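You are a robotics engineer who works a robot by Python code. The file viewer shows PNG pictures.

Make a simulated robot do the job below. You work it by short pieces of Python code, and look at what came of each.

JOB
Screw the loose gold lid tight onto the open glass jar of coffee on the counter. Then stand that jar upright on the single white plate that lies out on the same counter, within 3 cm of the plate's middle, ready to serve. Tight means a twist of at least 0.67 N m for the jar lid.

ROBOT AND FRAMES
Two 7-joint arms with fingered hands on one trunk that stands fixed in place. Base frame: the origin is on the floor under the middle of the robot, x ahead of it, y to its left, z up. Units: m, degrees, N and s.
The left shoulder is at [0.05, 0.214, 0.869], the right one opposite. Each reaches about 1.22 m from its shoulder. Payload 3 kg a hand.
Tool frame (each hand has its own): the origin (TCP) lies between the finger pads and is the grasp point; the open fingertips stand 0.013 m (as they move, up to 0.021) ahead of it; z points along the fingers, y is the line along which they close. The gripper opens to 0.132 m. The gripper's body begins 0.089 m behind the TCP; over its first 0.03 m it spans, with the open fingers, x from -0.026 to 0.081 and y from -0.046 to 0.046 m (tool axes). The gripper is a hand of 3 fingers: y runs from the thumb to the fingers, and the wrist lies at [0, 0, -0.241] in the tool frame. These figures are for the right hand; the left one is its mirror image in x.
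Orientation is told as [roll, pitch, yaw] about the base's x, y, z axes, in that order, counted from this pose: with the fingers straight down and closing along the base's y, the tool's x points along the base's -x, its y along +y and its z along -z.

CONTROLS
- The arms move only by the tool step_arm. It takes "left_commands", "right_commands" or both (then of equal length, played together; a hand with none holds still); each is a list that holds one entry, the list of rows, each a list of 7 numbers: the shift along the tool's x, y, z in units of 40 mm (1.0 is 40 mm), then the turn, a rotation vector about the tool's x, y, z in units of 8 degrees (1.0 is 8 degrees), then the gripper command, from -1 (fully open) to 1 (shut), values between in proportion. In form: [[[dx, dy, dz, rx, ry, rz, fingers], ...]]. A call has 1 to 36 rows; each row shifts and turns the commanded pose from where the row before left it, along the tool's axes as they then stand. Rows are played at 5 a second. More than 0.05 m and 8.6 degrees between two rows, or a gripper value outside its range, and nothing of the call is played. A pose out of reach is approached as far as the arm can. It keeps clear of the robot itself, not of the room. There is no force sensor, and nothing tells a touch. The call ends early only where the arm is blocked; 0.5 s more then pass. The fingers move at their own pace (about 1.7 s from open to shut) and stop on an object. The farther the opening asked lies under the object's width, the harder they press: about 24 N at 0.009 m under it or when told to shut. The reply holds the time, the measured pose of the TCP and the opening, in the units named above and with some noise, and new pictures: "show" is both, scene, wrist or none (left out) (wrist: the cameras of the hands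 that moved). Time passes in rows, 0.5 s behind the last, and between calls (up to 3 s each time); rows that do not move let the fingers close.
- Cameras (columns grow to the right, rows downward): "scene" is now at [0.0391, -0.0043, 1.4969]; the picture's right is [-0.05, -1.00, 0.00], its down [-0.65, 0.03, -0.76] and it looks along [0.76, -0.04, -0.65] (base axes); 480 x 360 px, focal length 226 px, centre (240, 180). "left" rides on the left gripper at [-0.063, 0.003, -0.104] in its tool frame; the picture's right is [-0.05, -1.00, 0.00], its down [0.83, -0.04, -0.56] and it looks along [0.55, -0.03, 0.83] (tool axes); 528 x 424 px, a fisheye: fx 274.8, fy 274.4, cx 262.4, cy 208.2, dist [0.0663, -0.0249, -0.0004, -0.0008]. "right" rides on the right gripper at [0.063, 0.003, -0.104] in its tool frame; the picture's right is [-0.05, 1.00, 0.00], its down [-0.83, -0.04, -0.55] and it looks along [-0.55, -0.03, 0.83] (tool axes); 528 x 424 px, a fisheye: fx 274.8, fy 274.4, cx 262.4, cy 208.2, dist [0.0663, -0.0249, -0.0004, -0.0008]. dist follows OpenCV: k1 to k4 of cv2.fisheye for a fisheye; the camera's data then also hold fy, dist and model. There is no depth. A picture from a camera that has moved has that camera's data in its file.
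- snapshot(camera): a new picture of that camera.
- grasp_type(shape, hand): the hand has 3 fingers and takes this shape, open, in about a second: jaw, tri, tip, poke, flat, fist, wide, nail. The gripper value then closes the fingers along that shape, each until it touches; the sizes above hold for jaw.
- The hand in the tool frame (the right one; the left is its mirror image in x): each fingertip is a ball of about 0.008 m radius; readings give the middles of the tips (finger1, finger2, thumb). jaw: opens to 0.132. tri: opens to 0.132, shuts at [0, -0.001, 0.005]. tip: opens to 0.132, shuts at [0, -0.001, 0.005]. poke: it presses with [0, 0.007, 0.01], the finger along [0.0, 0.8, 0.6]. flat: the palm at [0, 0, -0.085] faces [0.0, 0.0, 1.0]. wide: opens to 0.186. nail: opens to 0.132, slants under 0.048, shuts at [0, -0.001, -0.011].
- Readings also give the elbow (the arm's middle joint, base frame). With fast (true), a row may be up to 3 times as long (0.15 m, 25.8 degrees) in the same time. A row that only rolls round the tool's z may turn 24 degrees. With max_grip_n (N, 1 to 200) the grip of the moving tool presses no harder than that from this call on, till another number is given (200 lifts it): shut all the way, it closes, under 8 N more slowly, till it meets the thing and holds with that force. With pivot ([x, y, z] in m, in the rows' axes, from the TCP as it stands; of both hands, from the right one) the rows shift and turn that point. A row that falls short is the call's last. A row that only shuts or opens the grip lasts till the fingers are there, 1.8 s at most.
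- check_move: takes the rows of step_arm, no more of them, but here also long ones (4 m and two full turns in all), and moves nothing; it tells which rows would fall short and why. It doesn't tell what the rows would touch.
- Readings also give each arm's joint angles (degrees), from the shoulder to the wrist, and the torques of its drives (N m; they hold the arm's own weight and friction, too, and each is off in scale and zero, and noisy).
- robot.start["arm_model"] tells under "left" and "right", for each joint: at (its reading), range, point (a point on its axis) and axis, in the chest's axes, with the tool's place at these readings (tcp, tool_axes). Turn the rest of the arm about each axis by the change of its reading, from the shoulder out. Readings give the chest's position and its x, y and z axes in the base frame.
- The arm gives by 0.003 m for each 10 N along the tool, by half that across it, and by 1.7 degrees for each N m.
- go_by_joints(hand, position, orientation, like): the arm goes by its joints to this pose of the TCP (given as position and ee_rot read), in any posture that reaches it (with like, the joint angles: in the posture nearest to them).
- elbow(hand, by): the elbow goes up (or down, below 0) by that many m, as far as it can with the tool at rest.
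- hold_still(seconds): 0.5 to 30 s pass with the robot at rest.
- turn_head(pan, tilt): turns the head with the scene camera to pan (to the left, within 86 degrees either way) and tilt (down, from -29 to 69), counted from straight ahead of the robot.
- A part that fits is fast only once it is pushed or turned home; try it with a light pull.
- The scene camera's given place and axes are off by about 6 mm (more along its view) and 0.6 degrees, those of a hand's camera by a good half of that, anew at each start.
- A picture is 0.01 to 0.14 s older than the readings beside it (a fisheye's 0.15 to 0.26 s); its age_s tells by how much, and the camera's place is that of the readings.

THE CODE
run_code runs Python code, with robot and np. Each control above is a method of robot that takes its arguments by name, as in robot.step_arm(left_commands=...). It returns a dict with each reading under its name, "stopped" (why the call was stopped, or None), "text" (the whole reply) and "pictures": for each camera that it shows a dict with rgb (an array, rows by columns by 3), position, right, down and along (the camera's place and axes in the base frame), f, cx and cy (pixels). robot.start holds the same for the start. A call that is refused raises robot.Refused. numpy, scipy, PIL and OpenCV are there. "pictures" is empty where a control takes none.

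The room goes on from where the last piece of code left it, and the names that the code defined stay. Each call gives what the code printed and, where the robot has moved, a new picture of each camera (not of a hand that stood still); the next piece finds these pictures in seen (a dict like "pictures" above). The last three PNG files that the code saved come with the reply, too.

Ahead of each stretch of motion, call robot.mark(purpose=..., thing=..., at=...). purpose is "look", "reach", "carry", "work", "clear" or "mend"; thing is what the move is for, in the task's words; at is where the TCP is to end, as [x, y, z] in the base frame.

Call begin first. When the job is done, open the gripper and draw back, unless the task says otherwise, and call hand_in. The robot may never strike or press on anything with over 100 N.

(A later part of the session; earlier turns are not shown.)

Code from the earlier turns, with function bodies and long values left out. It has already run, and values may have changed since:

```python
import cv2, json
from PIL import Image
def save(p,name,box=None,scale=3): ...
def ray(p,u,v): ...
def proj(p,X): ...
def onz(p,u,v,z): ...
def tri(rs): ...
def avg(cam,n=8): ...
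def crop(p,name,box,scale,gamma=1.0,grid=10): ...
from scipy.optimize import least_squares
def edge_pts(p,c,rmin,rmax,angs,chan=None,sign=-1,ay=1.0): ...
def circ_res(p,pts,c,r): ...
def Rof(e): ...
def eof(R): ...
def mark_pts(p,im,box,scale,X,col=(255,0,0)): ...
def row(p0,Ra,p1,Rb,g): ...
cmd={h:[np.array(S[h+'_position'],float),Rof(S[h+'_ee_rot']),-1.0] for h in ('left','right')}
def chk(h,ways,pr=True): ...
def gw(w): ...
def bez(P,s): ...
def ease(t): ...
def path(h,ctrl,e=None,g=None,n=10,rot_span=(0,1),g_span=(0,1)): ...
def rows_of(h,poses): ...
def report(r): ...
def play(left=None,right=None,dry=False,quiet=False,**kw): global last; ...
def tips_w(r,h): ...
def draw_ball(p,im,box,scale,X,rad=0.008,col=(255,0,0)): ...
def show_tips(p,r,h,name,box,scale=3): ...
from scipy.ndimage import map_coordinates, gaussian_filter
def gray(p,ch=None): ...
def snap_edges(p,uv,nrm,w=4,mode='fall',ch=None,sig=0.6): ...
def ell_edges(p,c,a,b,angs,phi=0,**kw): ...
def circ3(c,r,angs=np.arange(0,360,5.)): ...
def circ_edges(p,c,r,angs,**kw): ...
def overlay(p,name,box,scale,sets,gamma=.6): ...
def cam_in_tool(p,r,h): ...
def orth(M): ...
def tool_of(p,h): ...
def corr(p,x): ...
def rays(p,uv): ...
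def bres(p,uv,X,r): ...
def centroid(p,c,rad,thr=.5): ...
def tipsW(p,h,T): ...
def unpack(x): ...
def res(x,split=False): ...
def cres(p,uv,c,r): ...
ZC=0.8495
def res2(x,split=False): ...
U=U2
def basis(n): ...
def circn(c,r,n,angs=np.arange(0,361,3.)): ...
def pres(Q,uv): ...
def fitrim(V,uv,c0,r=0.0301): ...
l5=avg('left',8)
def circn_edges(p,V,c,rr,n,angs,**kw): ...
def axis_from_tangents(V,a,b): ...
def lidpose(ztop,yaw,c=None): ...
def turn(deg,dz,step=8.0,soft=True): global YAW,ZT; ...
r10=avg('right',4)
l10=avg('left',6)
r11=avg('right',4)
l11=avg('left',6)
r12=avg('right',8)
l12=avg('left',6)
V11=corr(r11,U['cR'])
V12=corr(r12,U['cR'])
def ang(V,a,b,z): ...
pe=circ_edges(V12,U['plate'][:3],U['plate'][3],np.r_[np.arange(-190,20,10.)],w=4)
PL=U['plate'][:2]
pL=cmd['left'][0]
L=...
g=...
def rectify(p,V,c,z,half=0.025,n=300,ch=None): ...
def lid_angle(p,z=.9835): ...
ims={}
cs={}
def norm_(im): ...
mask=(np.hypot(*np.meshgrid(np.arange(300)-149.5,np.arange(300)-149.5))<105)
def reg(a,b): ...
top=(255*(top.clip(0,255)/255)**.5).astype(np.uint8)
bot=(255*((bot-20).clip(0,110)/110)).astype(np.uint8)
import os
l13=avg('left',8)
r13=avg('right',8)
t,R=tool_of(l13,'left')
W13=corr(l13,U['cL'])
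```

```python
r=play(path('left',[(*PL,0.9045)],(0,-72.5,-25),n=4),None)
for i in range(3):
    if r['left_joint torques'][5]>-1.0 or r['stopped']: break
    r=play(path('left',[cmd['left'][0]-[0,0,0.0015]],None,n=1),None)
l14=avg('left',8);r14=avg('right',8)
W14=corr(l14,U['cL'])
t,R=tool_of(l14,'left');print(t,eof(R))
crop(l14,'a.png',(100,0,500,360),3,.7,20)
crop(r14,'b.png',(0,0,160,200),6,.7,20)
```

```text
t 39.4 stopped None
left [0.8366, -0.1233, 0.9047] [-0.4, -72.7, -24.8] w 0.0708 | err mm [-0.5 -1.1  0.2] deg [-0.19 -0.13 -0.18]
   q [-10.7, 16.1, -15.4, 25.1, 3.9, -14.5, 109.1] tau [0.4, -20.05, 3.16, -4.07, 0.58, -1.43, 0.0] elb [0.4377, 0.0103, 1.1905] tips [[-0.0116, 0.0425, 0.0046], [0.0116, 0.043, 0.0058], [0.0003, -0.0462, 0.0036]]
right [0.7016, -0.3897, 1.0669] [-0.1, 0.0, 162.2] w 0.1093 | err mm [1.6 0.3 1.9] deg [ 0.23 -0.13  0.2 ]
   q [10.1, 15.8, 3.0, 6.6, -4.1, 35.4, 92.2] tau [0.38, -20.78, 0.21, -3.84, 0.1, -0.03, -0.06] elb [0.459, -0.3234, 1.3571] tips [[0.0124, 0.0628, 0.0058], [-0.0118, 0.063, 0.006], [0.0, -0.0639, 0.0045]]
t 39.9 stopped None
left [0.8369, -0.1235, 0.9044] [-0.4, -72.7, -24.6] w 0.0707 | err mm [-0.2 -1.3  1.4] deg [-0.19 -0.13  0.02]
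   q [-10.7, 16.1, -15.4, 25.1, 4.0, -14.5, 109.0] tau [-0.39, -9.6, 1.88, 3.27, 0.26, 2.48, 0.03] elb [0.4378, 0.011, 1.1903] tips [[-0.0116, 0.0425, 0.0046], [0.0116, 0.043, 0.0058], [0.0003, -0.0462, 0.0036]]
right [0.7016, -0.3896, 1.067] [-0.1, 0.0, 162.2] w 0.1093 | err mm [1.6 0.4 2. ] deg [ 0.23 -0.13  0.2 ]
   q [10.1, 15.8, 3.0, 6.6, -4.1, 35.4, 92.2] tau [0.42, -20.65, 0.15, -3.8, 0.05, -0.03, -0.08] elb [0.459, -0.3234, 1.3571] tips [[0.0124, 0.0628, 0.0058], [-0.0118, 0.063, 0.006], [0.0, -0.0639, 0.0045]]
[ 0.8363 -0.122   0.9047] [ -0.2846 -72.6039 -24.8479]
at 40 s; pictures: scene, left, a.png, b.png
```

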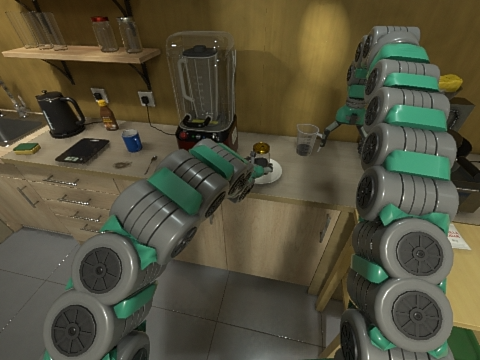

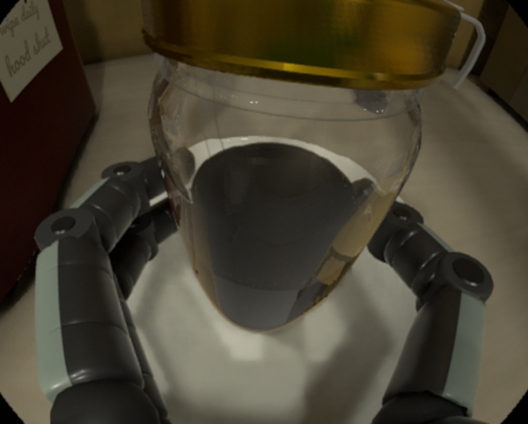

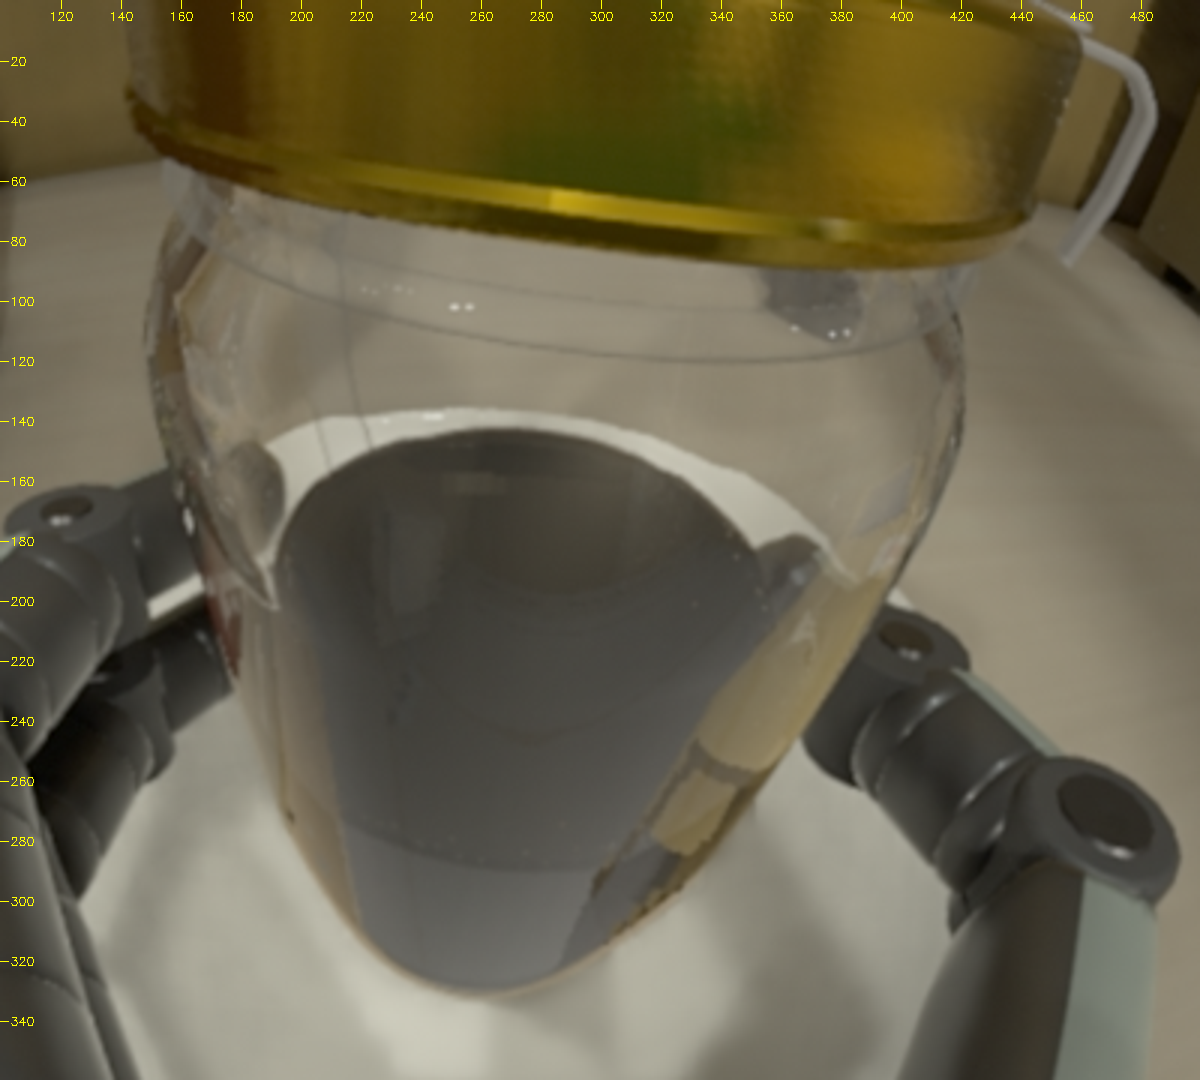

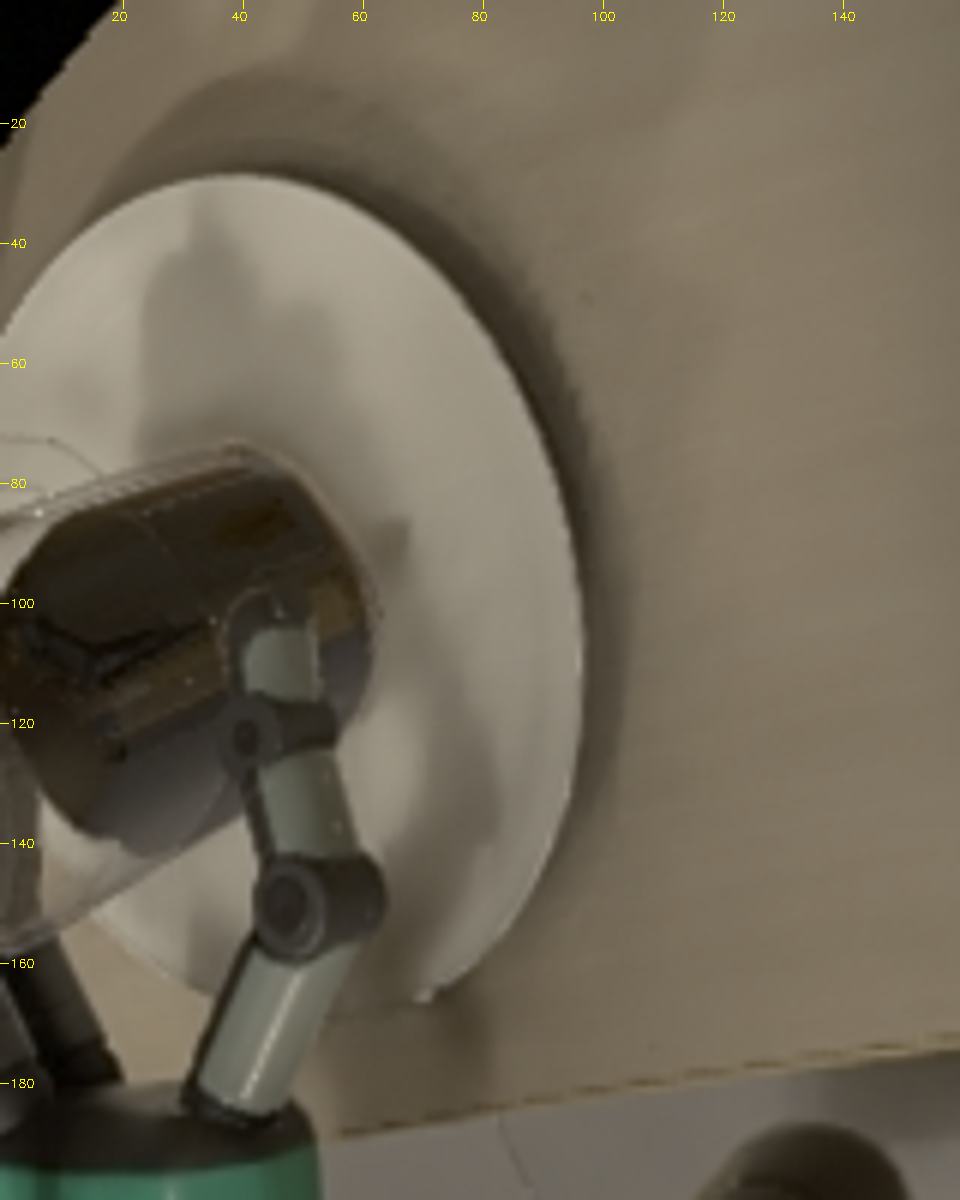

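```python
pL,RL,gL=cmd['left'];zb=-RL[:,2]
end=pL+0.19*zb+[0,0,0.02]
robot.mark(purpose='clear',thing='jar on the plate',at=[float(v) for v in end])
up=pL+[0,0,.001]
P=[(up,RL,gw(0.068)),(up,RL,gw(0.083)),(up,RL,gw(0.098)),(up,RL,gw(0.112)),(up,RL,gw(0.116))]
sv=cmd['left'];cmd['left']=[up,RL,gw(0.116)]
P+=path('left',[pL+0.1*zb,end],None,-1.0,n=10,g_span=(.4,1))
cmd['left']=sv
play(P,None,dry=True)
r=play(P,None)
l15=avg('left',8);r15=avg('right',8);s15=avg('scene',6)
W15=corr(l15,U['cL']);V15=corr(r15,U['cR']);S15=corr(s15,U['cS'])
ZB=ZC+.005
ov=lambda V:[proj(V,circ3(U['plate'][:3],U['plate'][3],np.arange(0,360,10.))),proj(V,circ3([*PL,ZB],.04,np.arange(0,360,15.))),proj(V,circ3([*PL,ZB+.1345],.035,np.arange(0,360,15.)))]
overlay(W15,'a.png',(120,20,420,300),4,ov(W15),.7)
overlay(V15,'b.png',(0,0,160,200),5,ov(V15),.7)
crop(s15,'c.png',(170,90,400,220),5,.8,20)
```

```text
left_commands 15 max step 0.03041609647052146 0.0
every row is in reach
left fingertips at the last pose, as now bent (base frame): [[0.698, -0.011, 0.991], [0.692, -0.008, 0.968], [0.656, -0.089, 0.98]]
t 45.5 stopped None
left [0.671, -0.0455, 0.9813] [-0.8, -72.6, -24.2] w 0.1308 | err mm [-1.8  0.1  1.2] deg [-0.26  0.01  0.04]
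   q [-21.6, 7.3, -13.5, 36.3, -1.2, -20.3, 116.6] tau [-0.11, -13.87, 1.38, -2.49, 0.74, -0.81, -0.02] elb [0.3026, 0.0295, 1.2841] tips [[-0.0125, 0.0744, 0.0046], [0.0119, 0.074, 0.0051], [0.0004, -0.0758, 0.0043]]
right [0.7016, -0.3896, 1.0669] [-0.1, -0.1, 162.2] w 0.1093 | err mm [1.6 0.4 1.9] deg [ 0.26 -0.04  0.2 ]
   q [10.1, 15.8, 3.0, 6.6, -4.1, 35.4, 92.2] tau [0.76, -21.09, -0.29, -4.37, 0.04, 0.08, -0.06] elb [0.459, -0.3234, 1.3571] tips [[0.0124, 0.0628, 0.0058], [-0.0118, 0.063, 0.006], [0.0, -0.0639, 0.0045]]
at 45 s; pictures: scene, left, a.png, b.png, c.png
```

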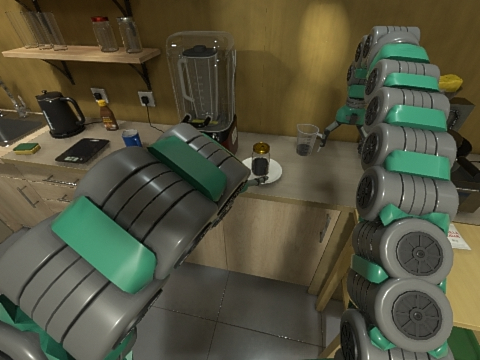

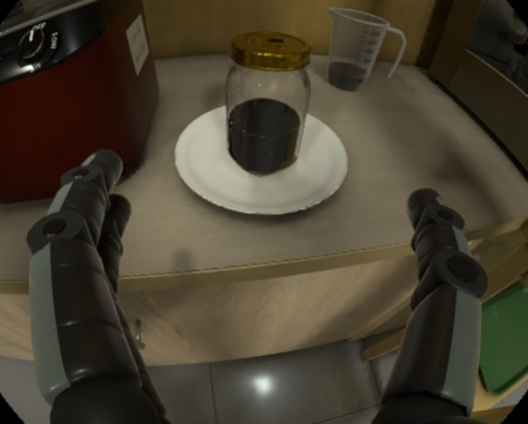

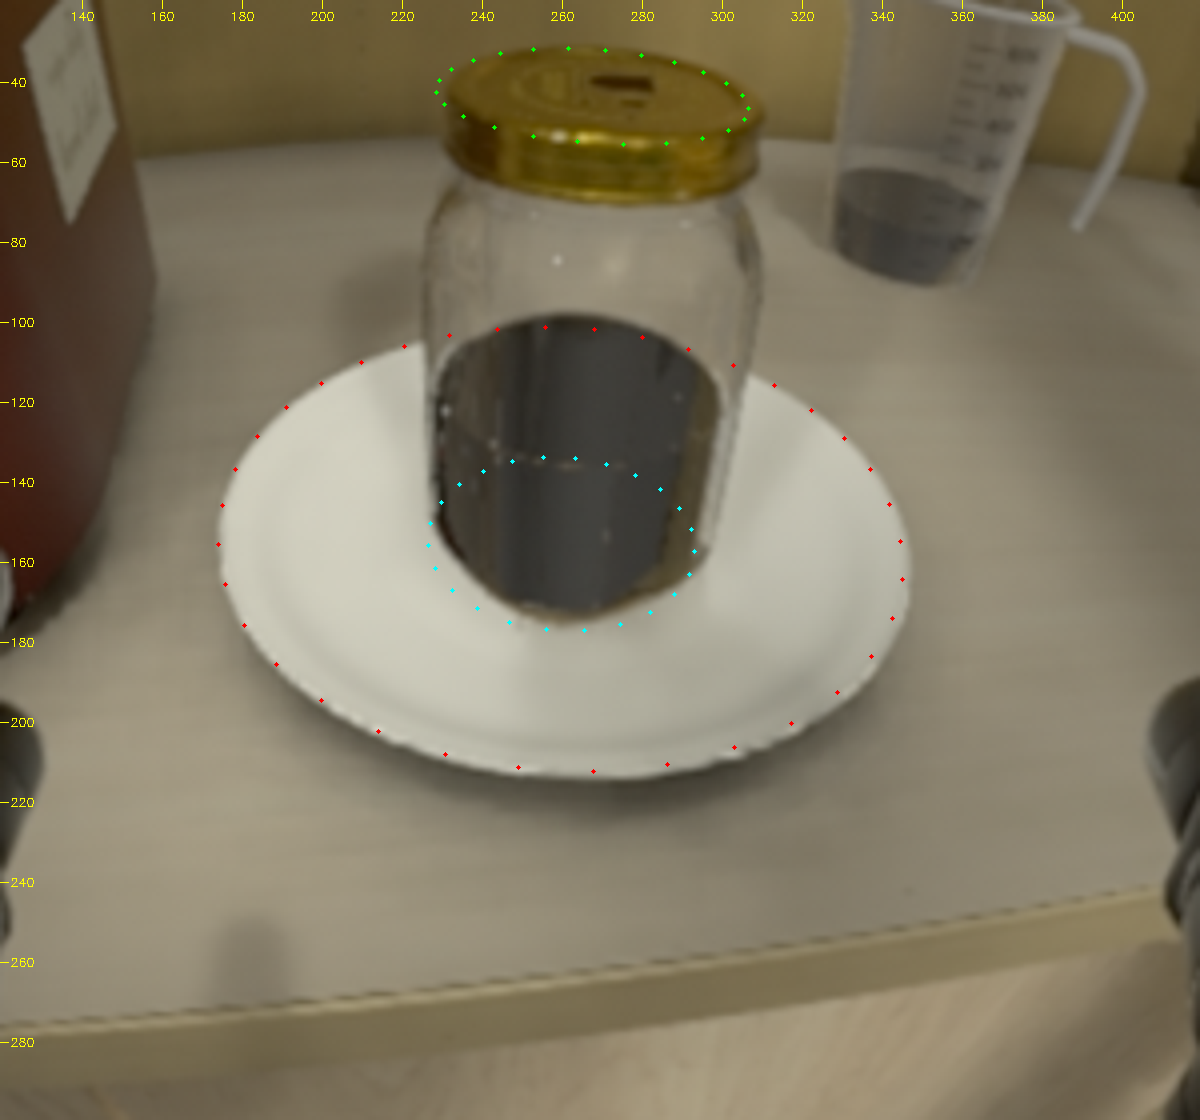

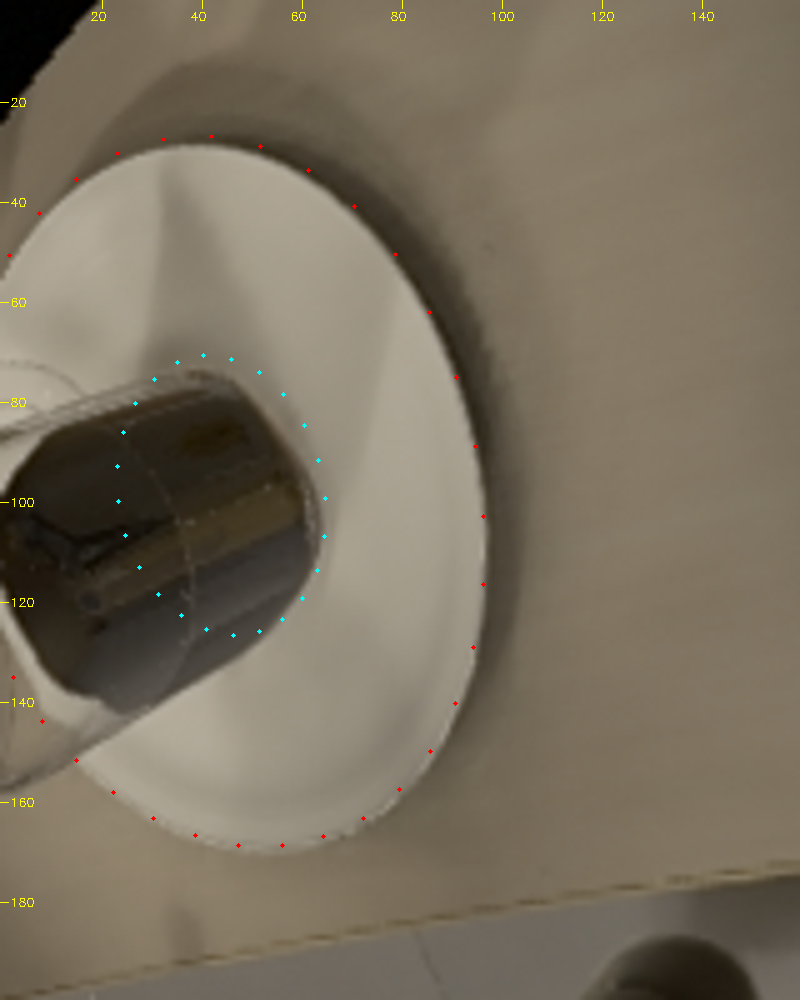

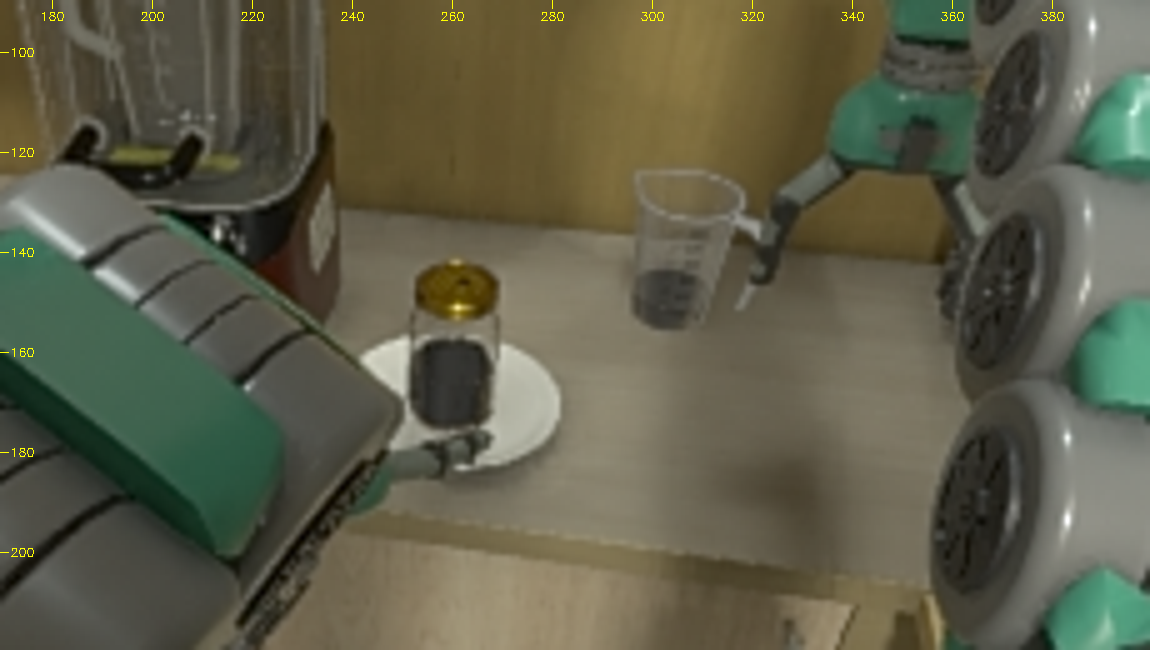

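Request:
hand_in()

```text
Handed in.
```

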